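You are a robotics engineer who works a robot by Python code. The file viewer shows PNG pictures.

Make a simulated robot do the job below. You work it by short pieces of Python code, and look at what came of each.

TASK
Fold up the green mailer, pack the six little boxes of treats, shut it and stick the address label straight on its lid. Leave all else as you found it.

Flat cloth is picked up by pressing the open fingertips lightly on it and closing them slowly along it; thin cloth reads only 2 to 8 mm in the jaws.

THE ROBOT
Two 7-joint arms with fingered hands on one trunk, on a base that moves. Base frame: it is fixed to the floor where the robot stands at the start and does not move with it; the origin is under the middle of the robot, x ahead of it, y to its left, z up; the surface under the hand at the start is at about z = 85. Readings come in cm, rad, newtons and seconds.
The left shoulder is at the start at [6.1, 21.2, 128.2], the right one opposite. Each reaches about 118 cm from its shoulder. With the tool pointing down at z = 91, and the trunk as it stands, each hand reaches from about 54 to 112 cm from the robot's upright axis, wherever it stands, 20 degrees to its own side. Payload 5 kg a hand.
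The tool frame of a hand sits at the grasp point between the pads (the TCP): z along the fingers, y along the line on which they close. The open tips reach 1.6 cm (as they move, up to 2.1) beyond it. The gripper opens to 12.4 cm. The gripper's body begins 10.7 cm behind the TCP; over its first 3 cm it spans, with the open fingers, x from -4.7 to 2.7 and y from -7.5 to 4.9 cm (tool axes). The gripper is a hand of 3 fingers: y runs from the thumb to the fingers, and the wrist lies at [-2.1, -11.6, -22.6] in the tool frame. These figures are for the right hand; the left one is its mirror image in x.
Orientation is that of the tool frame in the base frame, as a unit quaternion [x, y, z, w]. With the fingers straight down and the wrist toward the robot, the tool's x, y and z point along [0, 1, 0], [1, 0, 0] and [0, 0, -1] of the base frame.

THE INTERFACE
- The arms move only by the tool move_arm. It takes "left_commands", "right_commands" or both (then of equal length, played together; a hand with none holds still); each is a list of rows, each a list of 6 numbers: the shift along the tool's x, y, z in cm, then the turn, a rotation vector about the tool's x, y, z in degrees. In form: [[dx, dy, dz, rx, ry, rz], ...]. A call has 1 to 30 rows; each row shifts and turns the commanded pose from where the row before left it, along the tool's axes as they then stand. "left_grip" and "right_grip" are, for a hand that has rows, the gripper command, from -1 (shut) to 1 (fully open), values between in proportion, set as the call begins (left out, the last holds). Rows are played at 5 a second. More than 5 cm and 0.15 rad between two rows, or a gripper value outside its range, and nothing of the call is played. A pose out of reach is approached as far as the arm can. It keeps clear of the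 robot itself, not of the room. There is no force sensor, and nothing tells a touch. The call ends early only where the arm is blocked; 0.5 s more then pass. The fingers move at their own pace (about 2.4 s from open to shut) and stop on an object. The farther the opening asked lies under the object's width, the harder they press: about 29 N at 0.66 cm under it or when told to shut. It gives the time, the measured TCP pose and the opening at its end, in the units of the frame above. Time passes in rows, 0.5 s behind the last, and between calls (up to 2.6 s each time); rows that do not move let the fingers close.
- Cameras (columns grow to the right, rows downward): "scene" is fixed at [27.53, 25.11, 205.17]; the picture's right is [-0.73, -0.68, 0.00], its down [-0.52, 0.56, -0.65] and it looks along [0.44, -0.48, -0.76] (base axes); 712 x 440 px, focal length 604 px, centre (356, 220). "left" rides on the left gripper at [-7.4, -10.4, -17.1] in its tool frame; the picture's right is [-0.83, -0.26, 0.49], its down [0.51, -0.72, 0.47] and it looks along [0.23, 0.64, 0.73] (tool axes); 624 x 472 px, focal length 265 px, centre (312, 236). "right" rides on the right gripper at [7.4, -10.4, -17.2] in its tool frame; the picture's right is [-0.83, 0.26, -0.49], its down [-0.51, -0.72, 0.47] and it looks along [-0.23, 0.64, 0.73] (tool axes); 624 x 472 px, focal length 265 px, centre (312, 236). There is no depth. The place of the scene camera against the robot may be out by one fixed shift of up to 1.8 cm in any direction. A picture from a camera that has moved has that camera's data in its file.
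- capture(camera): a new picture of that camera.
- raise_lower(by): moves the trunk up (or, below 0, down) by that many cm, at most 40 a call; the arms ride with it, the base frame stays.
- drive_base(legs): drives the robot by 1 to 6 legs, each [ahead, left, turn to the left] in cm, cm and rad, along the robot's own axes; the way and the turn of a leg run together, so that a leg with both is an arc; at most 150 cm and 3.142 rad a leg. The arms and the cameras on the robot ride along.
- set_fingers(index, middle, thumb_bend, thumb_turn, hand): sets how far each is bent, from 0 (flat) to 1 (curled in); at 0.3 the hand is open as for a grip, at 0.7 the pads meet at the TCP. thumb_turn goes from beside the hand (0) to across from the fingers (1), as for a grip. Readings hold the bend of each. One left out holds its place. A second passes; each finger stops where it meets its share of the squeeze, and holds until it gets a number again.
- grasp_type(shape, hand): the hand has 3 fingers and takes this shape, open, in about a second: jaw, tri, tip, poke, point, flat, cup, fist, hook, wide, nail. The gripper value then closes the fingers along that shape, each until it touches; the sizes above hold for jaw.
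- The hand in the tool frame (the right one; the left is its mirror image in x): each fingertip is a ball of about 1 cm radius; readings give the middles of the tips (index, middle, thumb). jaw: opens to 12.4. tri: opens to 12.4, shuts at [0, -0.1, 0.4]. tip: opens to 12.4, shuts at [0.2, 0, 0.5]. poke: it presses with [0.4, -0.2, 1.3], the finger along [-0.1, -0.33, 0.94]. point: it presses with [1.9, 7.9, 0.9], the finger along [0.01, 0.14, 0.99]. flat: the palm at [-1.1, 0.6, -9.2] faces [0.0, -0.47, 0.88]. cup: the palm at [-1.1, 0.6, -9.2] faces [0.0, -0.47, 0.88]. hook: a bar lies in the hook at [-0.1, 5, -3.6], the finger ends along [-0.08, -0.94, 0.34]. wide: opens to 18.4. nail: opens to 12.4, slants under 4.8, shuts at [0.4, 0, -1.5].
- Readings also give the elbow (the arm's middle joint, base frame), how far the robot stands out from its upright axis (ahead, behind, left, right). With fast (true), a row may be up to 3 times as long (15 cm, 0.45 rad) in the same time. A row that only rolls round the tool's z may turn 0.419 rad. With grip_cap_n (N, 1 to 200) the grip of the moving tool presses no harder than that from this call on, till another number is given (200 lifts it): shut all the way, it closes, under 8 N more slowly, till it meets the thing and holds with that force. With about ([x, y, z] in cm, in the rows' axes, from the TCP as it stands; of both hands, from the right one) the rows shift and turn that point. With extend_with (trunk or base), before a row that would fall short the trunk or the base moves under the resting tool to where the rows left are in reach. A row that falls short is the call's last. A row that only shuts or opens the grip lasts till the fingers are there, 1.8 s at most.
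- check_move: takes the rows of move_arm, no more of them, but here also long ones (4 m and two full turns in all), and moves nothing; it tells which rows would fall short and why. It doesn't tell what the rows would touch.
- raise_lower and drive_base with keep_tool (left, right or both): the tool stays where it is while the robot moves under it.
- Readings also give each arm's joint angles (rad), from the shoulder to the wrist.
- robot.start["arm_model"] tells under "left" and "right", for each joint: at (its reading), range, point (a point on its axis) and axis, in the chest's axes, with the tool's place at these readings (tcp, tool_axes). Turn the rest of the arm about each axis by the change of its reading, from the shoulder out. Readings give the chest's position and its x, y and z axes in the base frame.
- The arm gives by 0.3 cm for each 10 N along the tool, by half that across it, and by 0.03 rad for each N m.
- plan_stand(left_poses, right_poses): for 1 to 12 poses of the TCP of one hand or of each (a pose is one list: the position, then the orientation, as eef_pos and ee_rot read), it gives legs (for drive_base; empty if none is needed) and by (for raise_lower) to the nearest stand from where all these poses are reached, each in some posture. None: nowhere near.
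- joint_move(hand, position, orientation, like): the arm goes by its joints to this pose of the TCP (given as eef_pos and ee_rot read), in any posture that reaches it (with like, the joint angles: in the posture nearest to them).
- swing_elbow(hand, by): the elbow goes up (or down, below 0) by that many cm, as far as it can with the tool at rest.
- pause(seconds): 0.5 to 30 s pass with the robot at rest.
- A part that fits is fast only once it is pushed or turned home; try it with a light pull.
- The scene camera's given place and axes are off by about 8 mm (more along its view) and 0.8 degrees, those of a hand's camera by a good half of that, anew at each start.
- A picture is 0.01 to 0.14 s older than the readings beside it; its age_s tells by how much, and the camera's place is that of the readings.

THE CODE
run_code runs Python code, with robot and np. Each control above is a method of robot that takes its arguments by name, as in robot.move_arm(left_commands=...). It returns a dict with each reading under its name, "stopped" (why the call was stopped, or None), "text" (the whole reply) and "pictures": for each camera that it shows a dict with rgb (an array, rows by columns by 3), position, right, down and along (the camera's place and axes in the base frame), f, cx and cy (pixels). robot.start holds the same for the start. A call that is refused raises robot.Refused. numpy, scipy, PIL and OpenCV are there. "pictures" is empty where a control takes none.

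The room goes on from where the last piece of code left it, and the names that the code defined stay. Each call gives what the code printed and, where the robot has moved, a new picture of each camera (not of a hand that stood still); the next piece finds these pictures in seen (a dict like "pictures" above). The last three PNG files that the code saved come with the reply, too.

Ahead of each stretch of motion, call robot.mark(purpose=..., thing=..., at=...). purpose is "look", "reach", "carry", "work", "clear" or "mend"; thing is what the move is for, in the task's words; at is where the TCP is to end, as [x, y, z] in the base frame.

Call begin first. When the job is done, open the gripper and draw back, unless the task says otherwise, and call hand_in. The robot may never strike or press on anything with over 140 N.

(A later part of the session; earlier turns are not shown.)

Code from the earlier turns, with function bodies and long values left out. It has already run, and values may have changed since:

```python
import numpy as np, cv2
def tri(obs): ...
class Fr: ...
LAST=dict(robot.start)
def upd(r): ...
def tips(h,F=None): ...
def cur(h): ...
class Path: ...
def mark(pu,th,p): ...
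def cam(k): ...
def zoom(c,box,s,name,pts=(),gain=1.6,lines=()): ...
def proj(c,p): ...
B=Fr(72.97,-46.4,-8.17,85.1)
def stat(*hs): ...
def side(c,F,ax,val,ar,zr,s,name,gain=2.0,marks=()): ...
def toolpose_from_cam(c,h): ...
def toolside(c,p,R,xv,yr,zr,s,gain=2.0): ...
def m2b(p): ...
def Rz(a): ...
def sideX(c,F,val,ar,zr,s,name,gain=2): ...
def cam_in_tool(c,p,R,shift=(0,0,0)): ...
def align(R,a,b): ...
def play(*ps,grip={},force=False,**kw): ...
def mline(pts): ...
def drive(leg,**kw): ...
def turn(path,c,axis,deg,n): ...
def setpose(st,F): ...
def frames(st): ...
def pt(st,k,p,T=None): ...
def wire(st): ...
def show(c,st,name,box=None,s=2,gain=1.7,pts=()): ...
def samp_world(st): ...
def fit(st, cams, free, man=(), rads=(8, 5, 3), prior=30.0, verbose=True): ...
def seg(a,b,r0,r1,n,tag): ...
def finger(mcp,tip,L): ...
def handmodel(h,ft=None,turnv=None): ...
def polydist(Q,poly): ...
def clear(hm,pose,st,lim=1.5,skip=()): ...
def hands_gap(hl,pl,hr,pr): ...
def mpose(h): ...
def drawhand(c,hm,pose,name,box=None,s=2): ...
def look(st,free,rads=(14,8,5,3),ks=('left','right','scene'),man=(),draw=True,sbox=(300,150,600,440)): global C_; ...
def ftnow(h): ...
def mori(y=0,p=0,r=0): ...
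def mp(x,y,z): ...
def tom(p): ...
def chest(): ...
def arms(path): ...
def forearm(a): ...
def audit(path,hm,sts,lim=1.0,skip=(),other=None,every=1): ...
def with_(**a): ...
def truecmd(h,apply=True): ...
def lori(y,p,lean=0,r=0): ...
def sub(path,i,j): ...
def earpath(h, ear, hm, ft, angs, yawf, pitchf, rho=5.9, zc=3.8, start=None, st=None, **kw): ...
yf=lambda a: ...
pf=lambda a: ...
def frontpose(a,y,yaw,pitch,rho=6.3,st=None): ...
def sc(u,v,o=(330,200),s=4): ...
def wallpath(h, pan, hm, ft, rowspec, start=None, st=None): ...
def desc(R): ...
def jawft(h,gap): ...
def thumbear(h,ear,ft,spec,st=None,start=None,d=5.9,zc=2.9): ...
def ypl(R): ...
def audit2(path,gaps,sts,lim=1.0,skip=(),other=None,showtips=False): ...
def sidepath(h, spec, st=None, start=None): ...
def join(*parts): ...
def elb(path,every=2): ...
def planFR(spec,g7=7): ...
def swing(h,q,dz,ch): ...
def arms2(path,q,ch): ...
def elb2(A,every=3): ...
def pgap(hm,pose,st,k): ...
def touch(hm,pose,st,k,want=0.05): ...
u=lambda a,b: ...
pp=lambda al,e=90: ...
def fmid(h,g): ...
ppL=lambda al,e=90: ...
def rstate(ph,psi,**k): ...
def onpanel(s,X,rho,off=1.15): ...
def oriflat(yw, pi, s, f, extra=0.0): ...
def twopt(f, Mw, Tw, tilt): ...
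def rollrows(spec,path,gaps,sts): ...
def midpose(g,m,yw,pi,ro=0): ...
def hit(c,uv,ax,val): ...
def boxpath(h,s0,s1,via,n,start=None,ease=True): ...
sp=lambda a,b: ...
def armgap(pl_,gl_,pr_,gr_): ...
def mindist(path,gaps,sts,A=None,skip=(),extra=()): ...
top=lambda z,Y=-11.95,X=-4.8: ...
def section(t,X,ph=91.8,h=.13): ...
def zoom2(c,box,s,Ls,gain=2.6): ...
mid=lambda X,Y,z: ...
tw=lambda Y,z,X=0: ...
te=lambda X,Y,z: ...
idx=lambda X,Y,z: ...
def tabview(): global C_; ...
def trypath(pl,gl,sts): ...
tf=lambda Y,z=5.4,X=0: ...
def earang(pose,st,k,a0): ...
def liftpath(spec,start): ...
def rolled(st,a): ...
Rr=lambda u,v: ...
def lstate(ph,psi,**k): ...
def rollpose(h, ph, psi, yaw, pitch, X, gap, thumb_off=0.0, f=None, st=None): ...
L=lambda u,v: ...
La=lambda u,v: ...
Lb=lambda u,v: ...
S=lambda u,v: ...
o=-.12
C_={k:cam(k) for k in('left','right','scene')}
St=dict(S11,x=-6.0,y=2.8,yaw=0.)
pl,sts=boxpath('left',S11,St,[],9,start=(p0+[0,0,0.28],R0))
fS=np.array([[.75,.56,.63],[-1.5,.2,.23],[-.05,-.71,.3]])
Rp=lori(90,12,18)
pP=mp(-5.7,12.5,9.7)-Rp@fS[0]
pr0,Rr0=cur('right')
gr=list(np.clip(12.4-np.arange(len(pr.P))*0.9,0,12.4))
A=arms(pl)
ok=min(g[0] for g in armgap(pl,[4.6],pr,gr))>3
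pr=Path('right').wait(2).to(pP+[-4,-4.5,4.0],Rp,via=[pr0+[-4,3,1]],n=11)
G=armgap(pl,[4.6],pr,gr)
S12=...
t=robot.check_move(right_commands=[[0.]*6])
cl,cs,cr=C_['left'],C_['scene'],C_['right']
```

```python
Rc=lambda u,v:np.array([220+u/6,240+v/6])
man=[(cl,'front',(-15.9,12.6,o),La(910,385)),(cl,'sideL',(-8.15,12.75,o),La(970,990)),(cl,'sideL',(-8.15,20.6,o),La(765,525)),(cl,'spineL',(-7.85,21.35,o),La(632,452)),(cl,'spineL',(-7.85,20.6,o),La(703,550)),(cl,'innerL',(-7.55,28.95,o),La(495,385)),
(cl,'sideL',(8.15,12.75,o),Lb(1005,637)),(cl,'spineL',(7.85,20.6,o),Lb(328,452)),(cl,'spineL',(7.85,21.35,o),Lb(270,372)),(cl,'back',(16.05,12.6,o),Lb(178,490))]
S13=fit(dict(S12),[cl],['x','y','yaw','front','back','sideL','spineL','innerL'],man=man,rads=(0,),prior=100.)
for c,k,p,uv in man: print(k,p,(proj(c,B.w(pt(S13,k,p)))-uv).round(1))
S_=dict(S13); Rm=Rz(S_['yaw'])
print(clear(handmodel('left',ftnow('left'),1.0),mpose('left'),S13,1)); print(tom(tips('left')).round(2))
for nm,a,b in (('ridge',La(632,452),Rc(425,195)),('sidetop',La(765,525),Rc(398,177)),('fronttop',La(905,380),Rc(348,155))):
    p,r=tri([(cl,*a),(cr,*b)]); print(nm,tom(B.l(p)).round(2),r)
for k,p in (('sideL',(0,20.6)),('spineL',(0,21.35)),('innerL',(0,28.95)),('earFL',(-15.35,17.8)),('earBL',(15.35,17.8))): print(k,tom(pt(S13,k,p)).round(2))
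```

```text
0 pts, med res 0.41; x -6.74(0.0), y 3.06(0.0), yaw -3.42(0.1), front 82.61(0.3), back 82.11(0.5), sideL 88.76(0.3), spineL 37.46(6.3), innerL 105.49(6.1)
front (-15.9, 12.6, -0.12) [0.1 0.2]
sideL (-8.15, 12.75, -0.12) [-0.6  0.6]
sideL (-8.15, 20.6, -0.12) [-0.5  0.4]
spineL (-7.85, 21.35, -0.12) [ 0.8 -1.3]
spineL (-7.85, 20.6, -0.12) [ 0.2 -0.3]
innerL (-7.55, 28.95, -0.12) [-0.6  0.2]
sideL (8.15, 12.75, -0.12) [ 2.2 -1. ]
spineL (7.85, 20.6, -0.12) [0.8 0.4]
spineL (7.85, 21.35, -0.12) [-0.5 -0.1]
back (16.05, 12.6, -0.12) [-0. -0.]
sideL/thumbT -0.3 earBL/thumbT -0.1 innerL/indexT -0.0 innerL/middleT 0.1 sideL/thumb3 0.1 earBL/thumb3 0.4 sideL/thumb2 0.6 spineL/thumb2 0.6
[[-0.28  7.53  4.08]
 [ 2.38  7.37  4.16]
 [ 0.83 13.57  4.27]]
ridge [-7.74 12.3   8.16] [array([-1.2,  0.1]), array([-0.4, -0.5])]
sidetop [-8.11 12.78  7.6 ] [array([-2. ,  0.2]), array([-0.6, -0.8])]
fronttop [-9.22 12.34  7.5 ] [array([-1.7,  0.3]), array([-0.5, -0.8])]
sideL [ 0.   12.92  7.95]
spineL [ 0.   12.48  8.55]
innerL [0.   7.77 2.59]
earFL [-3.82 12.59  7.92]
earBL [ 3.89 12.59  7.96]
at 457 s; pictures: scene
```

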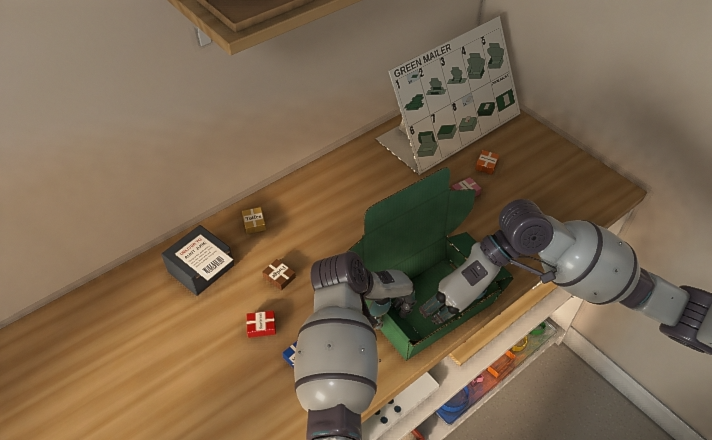

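```python
fS=ftnow('right'); print(fS.round(2)); fS=np.array([[.75,.56,.6],[-1.5,.3,.25],[-.05,-.75,.3]])
Rp=lori(90,12,18); tipR=lambda X,Y,z: mp(X,Y,z)-Rp@fS[0]
pr=Path('right').to(tipR(-5.7,12.45,10.2),Rp,via=[tipR(-6.2,12.4,13)],n=5).to(tipR(-5.7,12.42,9.3),n=2).to(tipR(-5.7,12.15,8.35),n=3)
pl=Path('left').wait(1)
hL=handmodel('left',ftnow('left'),1.0); hRs=handmodel('right',fS,1.0)
print([hands_gap(hL,cur('left'),hRs,P)[0] for P in pr.P])
mark('work','top of the left wall of the green mailer',pr.P[-1][0])
play(pr,pl,grip_cap_n=5) if False else None
# the light cap is for the left hand only: set it in the approach, then give the right hand its full squeeze back for the press
play(sub(pr,0,5),pl,grip_cap_n=5); print(LAST['right_bend'],LAST['left_bend'])
play(sub(pr,5,10),grip_cap_n=200); stat(); print(tom(tips('left')).round(2),tom(tips('right')).round(2))
C_={k:cam(k) for k in('left','right','scene')}; cl,cs,cr=C_['left'],C_['scene'],C_['right']
zoom(cl,(300,150,470,330),6,'a.png',(),2.0,()); zoom(cl,(195,305,295,375),10,'b.png',(),2.2,()); zoom(cr,(200,200,400,430),5,'c.png',(),2.2,())
```

```text
[[ 0.74  0.5   0.45]
 [-1.52  0.61  0.36]
 [-0.05 -2.34  0.33]]
[4.5, 3.6, 3.0, 2.7, 2.4, 2.3, 2.4, 2.4, 2.6, 2.6, 2.5]
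[0.71, 0.71, 0.7, 1.0] [0.55, 0.55, 0.62, 1.0]
left tcp [-5.44 13.74  4.88] dev [ 0.01  0.15 -0.01] rot dev [-0.45 -0.25 -0.02] gap 4.54 [0.55, 0.55, 0.62, 1.0]
   tips [[-6.62, 10.85, 4.09], [-4.06, 10.6, 4.23], [-5.15, 16.74, 4.32]] elbow [-39.  51.  24.] q [ 1.12  0.52 -0.95  1.43  1.49 -1.3  -0.98]
right tcp [-11.12  14.81   9.76] dev [ 0.06 -0.01  0.73] rot dev [ 0.72 -0.28 -0.05] gap 0.0 [0.7, 0.72, 0.7, 1.0]
   tips [[-11.66, 15.36, 9.1], [-9.58, 14.83, 9.95], [-10.86, 14.07, 9.3]] elbow [-48. -27.  11.] q [ 0.76  0.34 -0.59  1.83  1.05 -1.23 -0.9 ]
[[-0.35  7.78  4.09]
 [ 2.22  7.68  4.23]
 [ 0.76 13.75  4.32]] [[-5.64 11.98  9.1 ]
 [-3.55 11.58  9.95]
 [-4.77 10.75  9.3 ]]
at 462 s; pictures: scene, right, a.png, b.png, c.png
```

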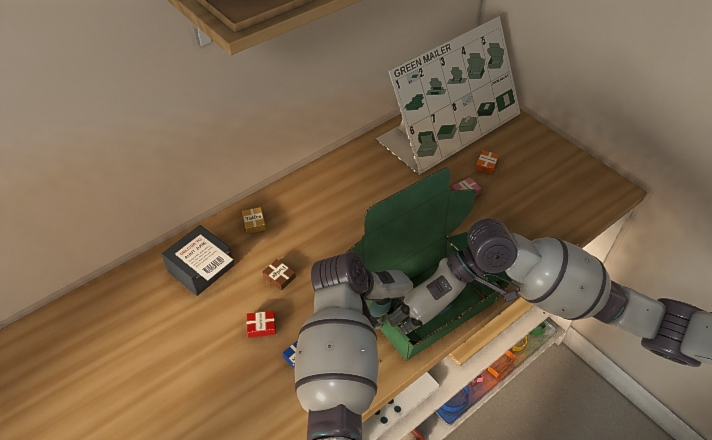

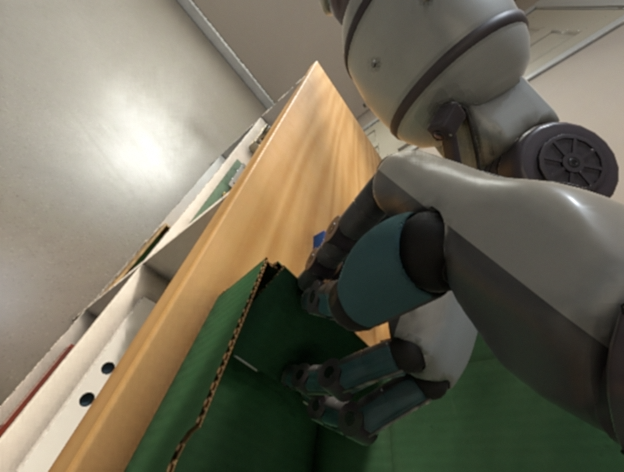

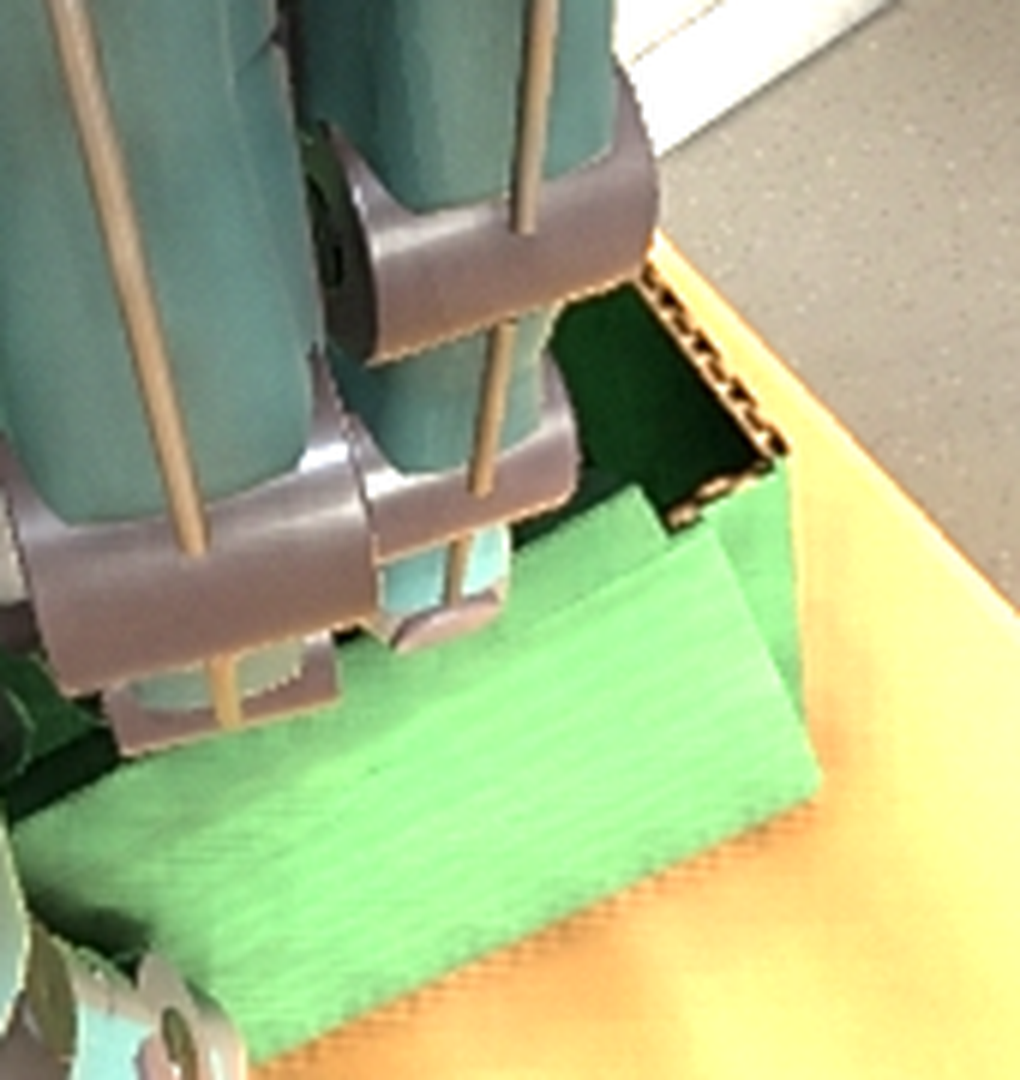

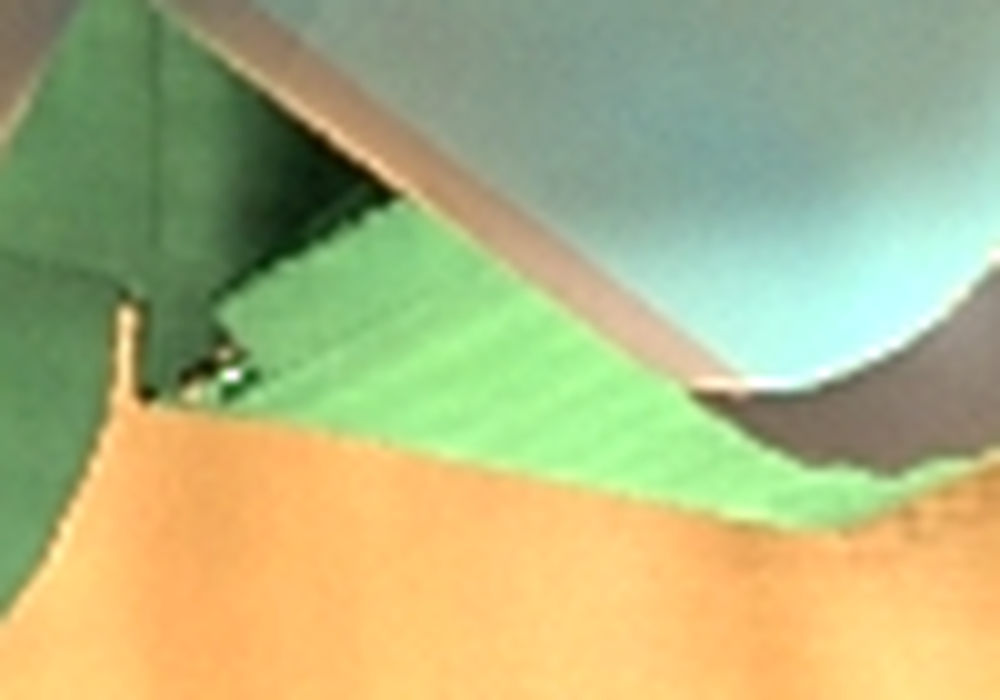

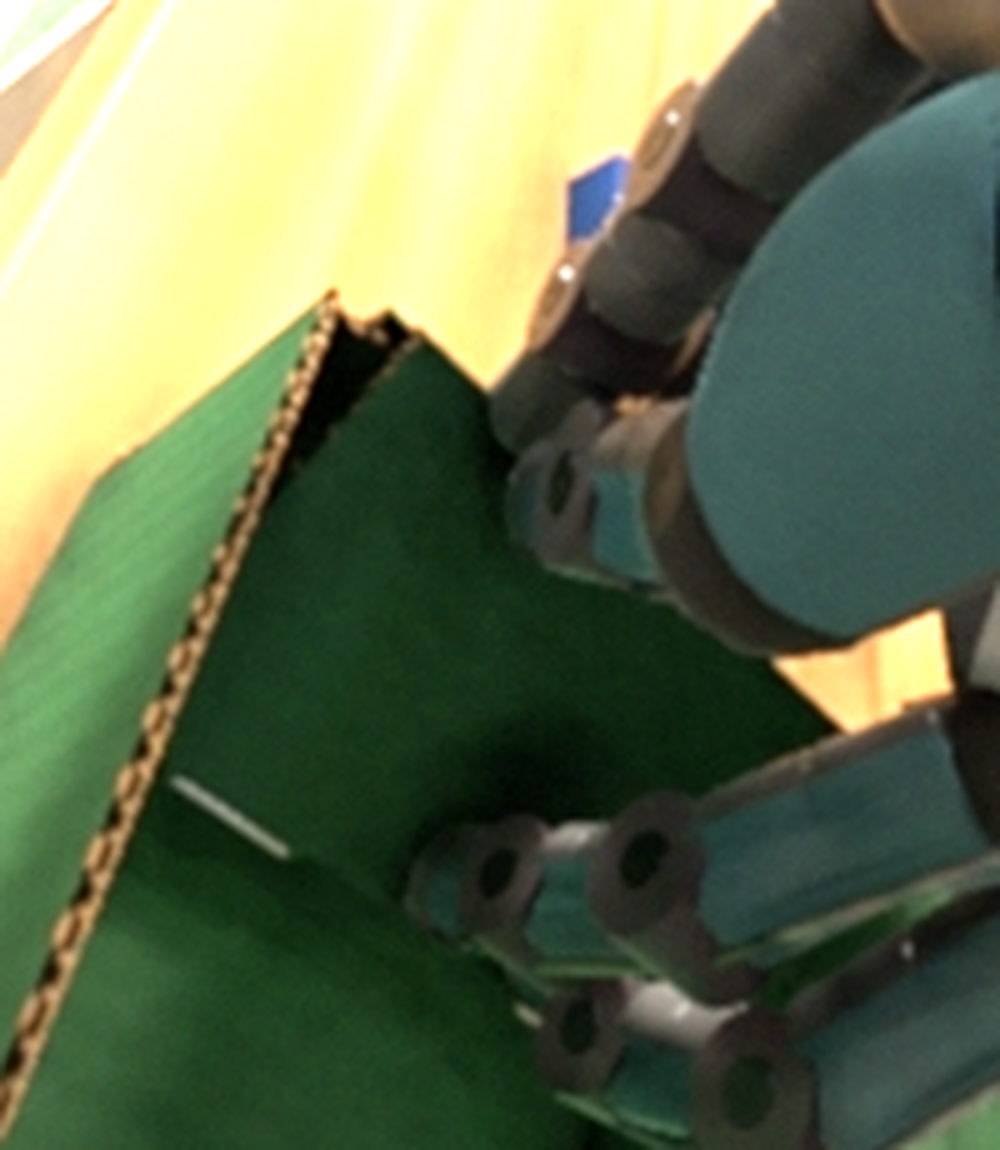

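```python
mark('mend','top of the left wall of the green mailer',tipR(-5.7,12.4,8.3))
upd(robot.set_fingers(index=.51,middle=.51,hand='left'))
pr=Path('right').to(tipR(-5.7,12.3,9.6),n=2).to(tipR(-5.7,12.8,9.95),n=1).to(tipR(-5.7,12.8,9.3),n=1).to(tipR(-5.7,12.45,8.3),n=3)
play(pr); stat(); print(tom(tips('left')).round(2),tom(tips('right')).round(2))
def lview():
    global C_,cl,cs,cr
    C_={k:cam(k) for k in('left','right','scene')}; cl,cs,cr=C_['left'],C_['scene'],C_['right']
    zoom(cl,(300,150,470,330),6,'a.png',(),1.7,()); zoom(cl,(195,305,295,375),10,'b.png',(),2.0,()); zoom(cr,(200,200,400,430),5,'c.png',(),2.2,())
lview()
```

```text
left tcp [-5.27 13.66  4.92] dev [0.17 0.07 0.03] rot dev [-0.33 -0.25 -0.02] gap 5.17 [0.51, 0.51, 0.62, 1.0]
   tips [[-6.6, 10.15, 4.07], [-3.89, 9.86, 4.23], [-4.92, 16.6, 4.3]] elbow [-39.  51.  24.] q [ 1.13  0.52 -0.95  1.43  1.49 -1.3  -0.98]
right tcp [-11.1   15.26   9.68] dev [0.06 0.13 0.7 ] rot dev [ 0.46 -0.32  0.14] gap 0.0 [0.7, 0.72, 0.71, 1.0]
   tips [[-11.64, 15.8, 9.02], [-9.47, 15.48, 9.87], [-10.93, 14.52, 9.28]] elbow [-47. -27.  12.] q [ 0.76  0.34 -0.6   1.83  1.04 -1.23 -0.89]
[[-0.28  7.08  4.07]
 [ 2.44  6.96  4.23]
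 [ 1.01 13.63  4.3 ]] [[-5.65 12.42  9.02]
 [-3.47 12.23  9.87]
 [-4.87 11.18  9.28]]
at 467 s; pictures: scene, right, left, a.png, b.png, c.png
```

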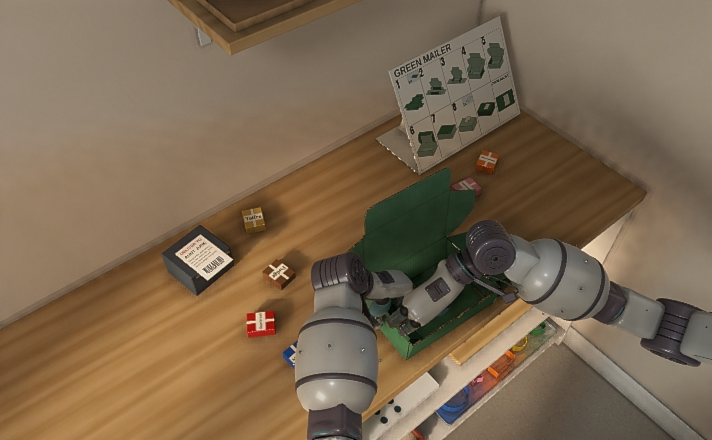

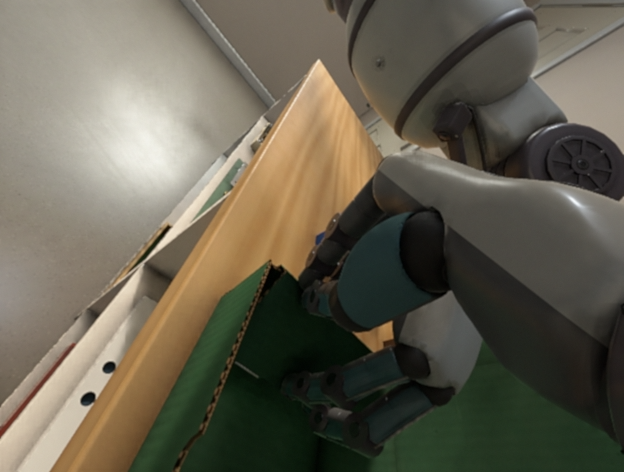

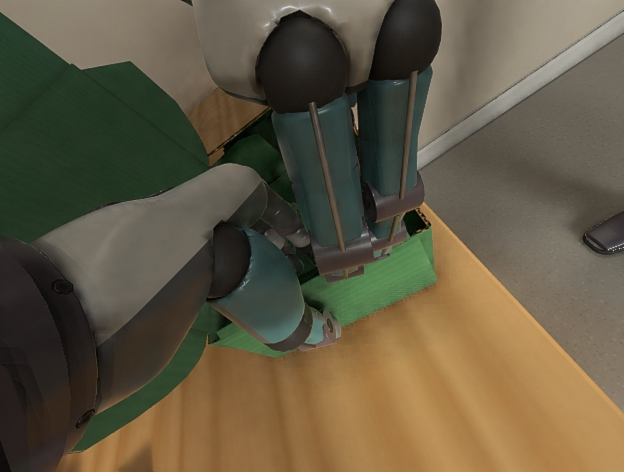

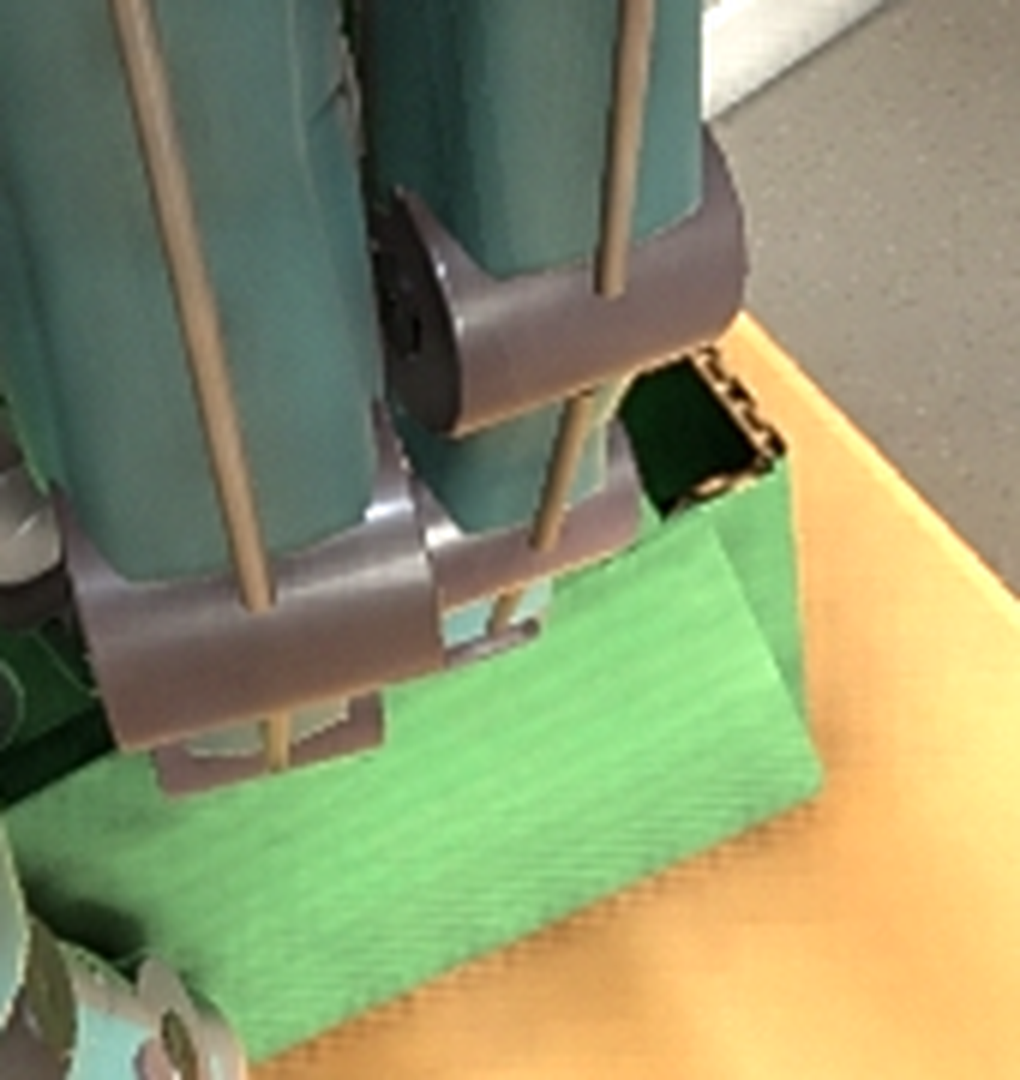

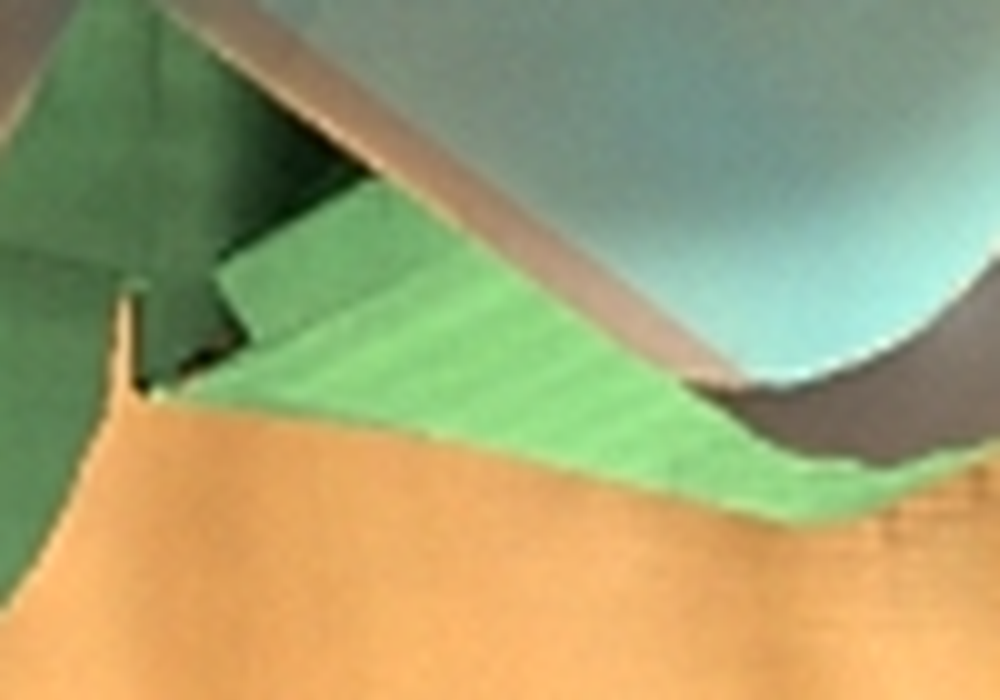

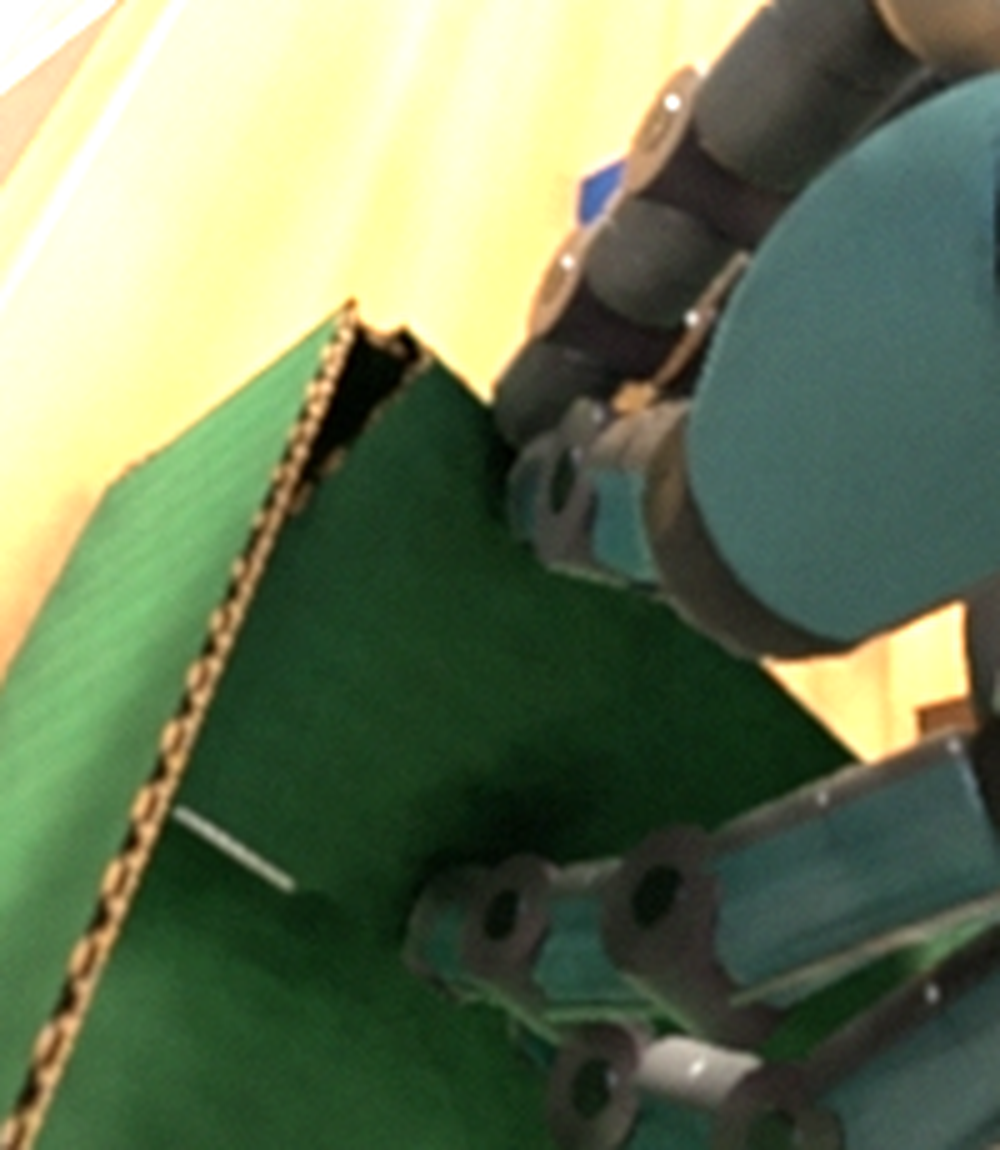

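```python
mark('work','left inner wall of the green mailer',cur('left')[0])
play(Path('left').wait(1),grip_cap_n=22)
upd(robot.set_fingers(index=.745,middle=.745,thumb_bend=.60,hand='left')); stat(); print(tom(tips('left')).round(2),tom(tips('right')).round(2))
lview(); print(tom(ftnow('left')@mpose('left')[1].T+mpose('left')[0]).round(2))
```

```text
left tcp [-5.32 13.6   4.72] dev [ 0.13  0.02 -0.17] rot dev [-0.44 -0.36 -0.36] gap 3.67 [0.6, 0.64, 0.59, 1.0]
   tips [[-6.2, 11.31, 4.14], [-3.91, 11.43, 4.47], [-5.15, 16.48, 4.31]] elbow [-38.  51.  24.] q [ 1.13  0.52 -0.95  1.42  1.49 -1.3  -0.99]
right tcp [-11.09  15.28   9.72] dev [0.06 0.16 0.74] rot dev [ 0.48 -0.3   0.03] gap 0.0 [0.7, 0.71, 0.7, 1.0]
   tips [[-11.71, 15.81, 9.08], [-9.46, 15.5, 9.91], [-10.91, 14.47, 9.3]] elbow [-48. -27.  12.] q [ 0.76  0.34 -0.6   1.83  1.04 -1.23 -0.89]
[[ 0.04  8.27  4.14]
 [ 2.32  8.52  4.47]
 [ 0.78 13.49  4.31]] [[-5.73 12.43  9.08]
 [-3.46 12.25  9.91]
 [-4.85 11.14  9.3 ]]
[[ 0.06  8.5   4.2 ]
 [ 2.37  8.67  4.6 ]
 [ 0.66 13.52  4.4 ]]
at 470 s; pictures: scene, left, a.png, b.png, c.png
```

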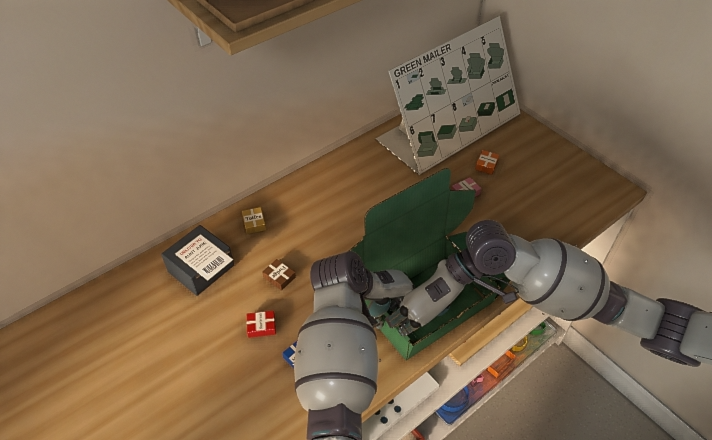

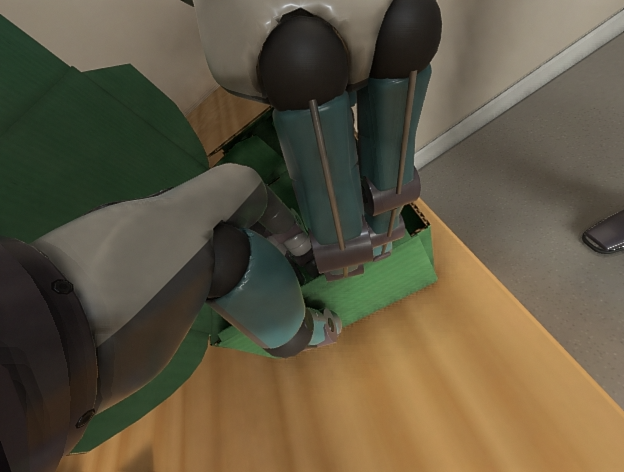

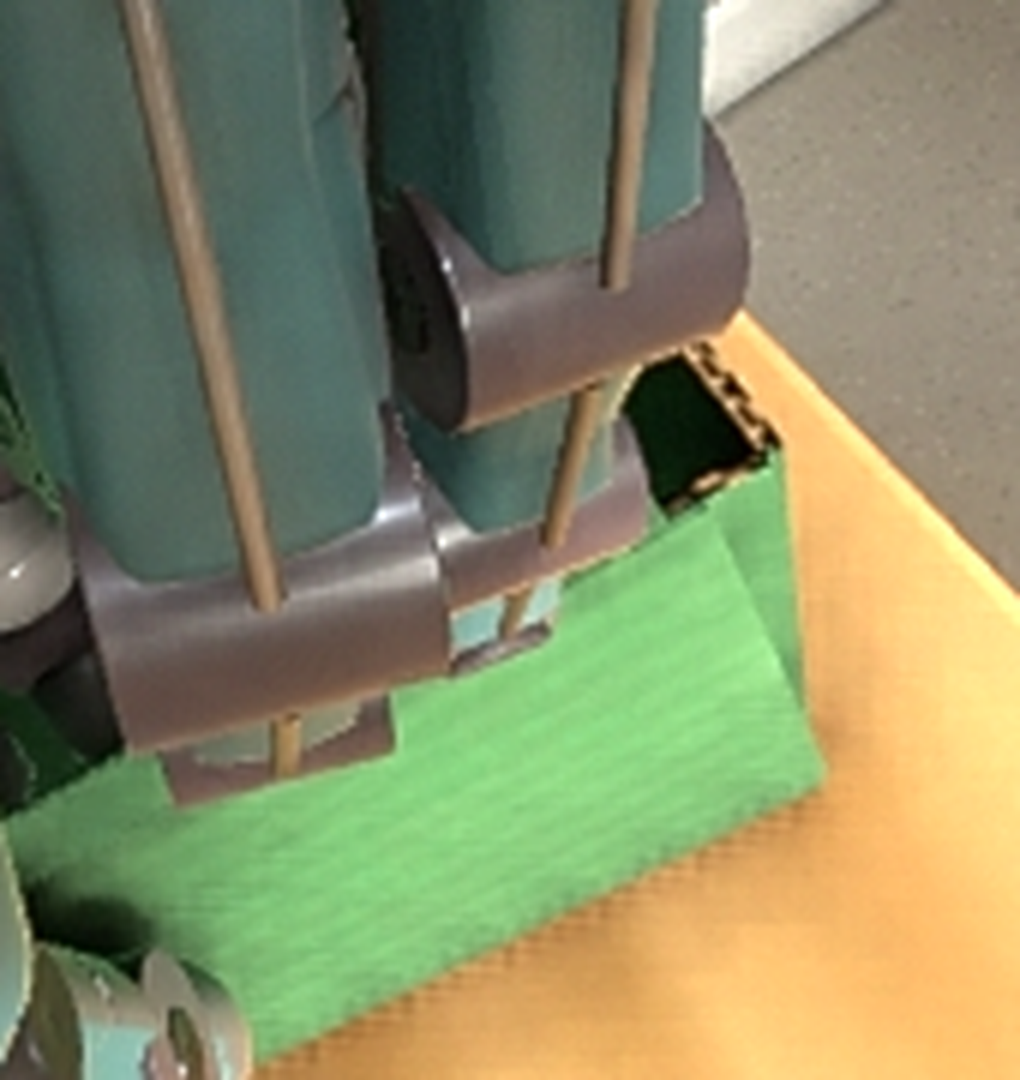

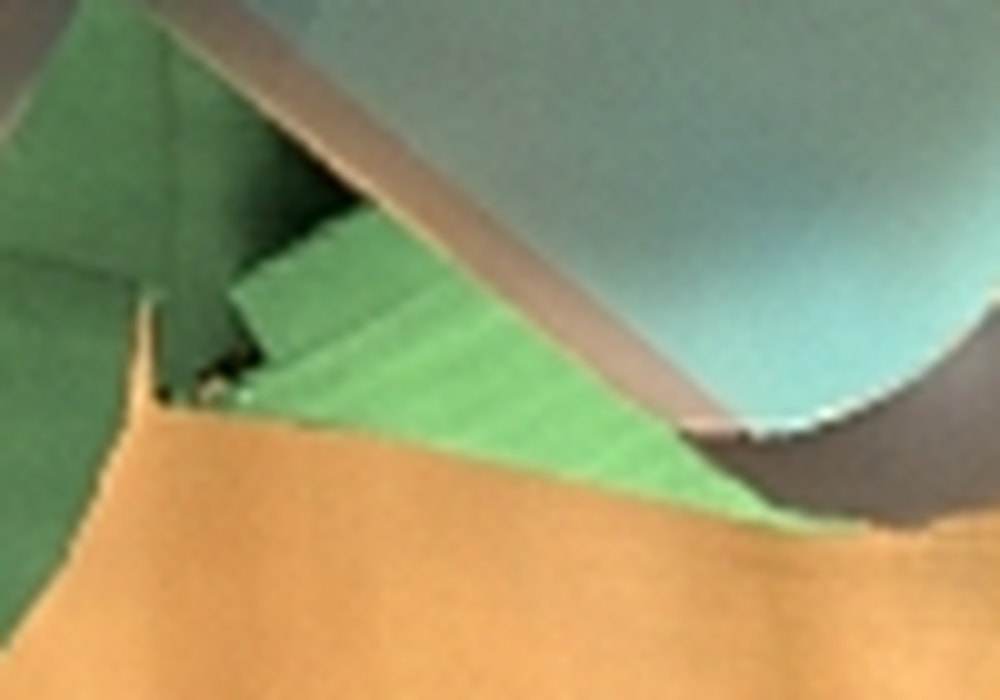

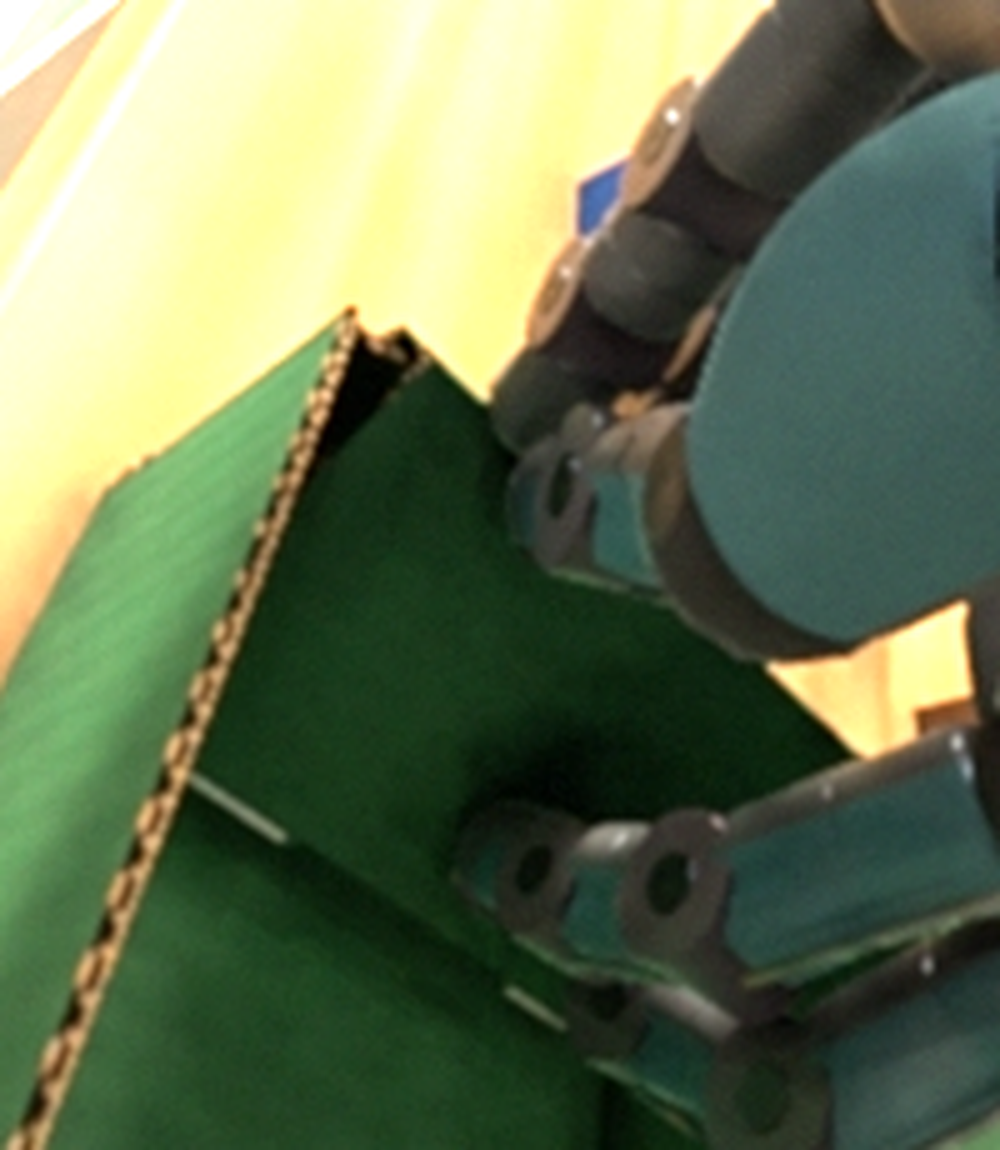

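```python
La=lambda u,v:np.array([300+u/6,150+v/6]); Lb=lambda u,v:np.array([195+u/10,305+v/10]); Rc=lambda u,v:np.array([200+u/5,200+v/5])
man=[(cl,'front',(-15.9,12.6,o),La(783,440)),(cl,'sideL',(-8.15,12.75,o),La(826,778)),(cl,'sideL',(-8.15,20.6,o),La(712,510)),(cl,'spineL',(-7.85,20.6,o),La(675,525)),
(cl,'sideL',(8.15,12.75,o),Lb(835,535)),(cl,'spineL',(7.85,20.6,o),Lb(265,362)),(cl,'spineL',(7.85,21.35,o),Lb(230,292)),(cl,'back',(16.05,12.6,o),Lb(157,405))]
S14=fit(dict(S13,spineL=50,innerL=105),[cl],['x','y','yaw','front','back','sideL','spineL'],man=man,rads=(0,),prior=100.)
for c,k,p,uv in man: print(k,p,(proj(c,B.w(pt(S14,k,p)))-uv).round(1))
for sp in (40,55,70,90):
    s=dict(S14,spineL=sp); print(sp,((proj(cr,B.w(pt(s,'spineL',(-7.85,21.35,o))))-proj(cr,B.w(pt(s,'sideL',(-8.15,20.6,o)))))*5).round(0),((proj(cl,B.w(pt(s,'spineL',(7.85,21.35,o))))-proj(cl,B.w(pt(s,'spineL',(7.85,20.6,o)))))*10).round(0))
print(tom(ftnow('left')@mpose('left')[1].T+mpose('left')[0]).round(2))
zoom(cr,(255,250,300,295),24,'a.png',(),2.6,())
```

```text
0 pts, med res 0.40; x -6.68(0.0), y 2.99(0.0), yaw -3.34(0.2), front 83.31(0.4), back 82.52(0.5), sideL 89.57(0.4), spineL 40.59(7.0)
front (-15.9, 12.6, -0.12) [0.2 1.2]
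sideL (-8.15, 12.75, -0.12) [-0.5 -0.3]
sideL (-8.15, 20.6, -0.12) [-1.   0.5]
spineL (-7.85, 20.6, -0.12) [ 0.2 -0.4]
sideL (8.15, 12.75, -0.12) [ 2.9 -1.5]
spineL (7.85, 20.6, -0.12) [2.1 0.4]
spineL (7.85, 21.35, -0.12) [-0.3 -0.2]
back (16.05, 12.6, -0.12) [0.1 0.2]
40 [35. 18.] [-59. -75.]
55 [27. 27.] [-45. -88.]
70 [19. 36.] [-29. -95.]
90 [ 6. 46.] [ -4. -94.]
[[ 0.06  8.5   4.2 ]
 [ 2.37  8.67  4.6 ]
 [ 0.66 13.52  4.4 ]]
at 470 s; pictures: scene, a.png
```

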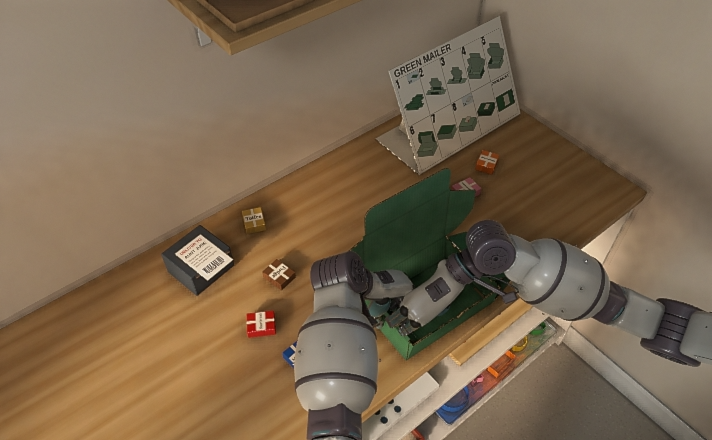

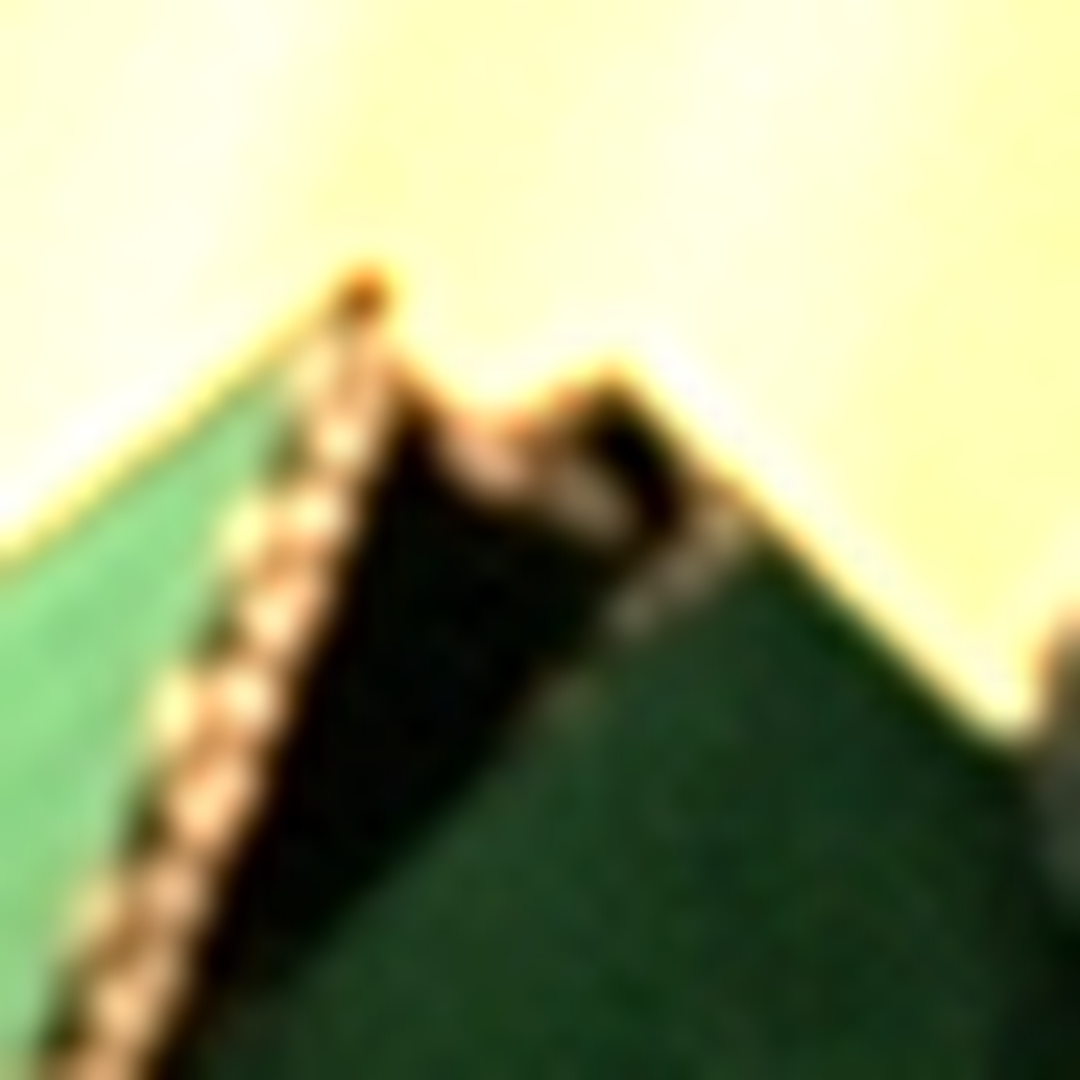

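```python
p0,R0=cur('left')
pl=Path('left').to(p0+[0,0,-1.3],n=4).wait(3)
play(pl,grip_cap_n=200); stat(); print(tom(tips('left')).round(2),tom(tips('right')).round(2))
lview(); print(tom(ftnow('left')@mpose('left')[1].T+mpose('left')[0]).round(2))
```

```text
left tcp [-5.36 13.49  4.46] dev [ 0.08 -0.09  0.87] rot dev [-0.66 -0.6  -0.25] gap 3.43 [0.63, 0.68, 0.58, 1.0]
   tips [[-6.12, 11.68, 4.0], [-3.88, 11.57, 4.43], [-5.3, 16.38, 3.98]] elbow [-38.  51.  24.] q [ 1.12  0.51 -0.95  1.42  1.48 -1.29 -0.99]
right tcp [-11.19  15.12   9.65] dev [-0.04 -0.    0.67] rot dev [ 0.37 -0.31  0.01] gap 0.0 [0.7, 0.71, 0.7, 1.0]
   tips [[-11.84, 15.78, 9.01], [-9.65, 15.35, 9.78], [-11.01, 14.31, 9.23]] elbow [-47. -26.  11.] q [ 0.76  0.34 -0.6   1.83  1.04 -1.23 -0.89]
[[ 0.11  8.64  4.  ]
 [ 2.34  8.67  4.43]
 [ 0.64 13.38  3.98]] [[-5.85 12.4   9.01]
 [-3.64 12.1   9.78]
 [-4.94 10.98  9.23]]
[[ 0.02  8.69  2.9 ]
 [ 2.33  8.86  3.5 ]
 [ 0.56 13.5   3.1 ]]
at 475 s; pictures: scene, left, a.png, b.png, c.png
```

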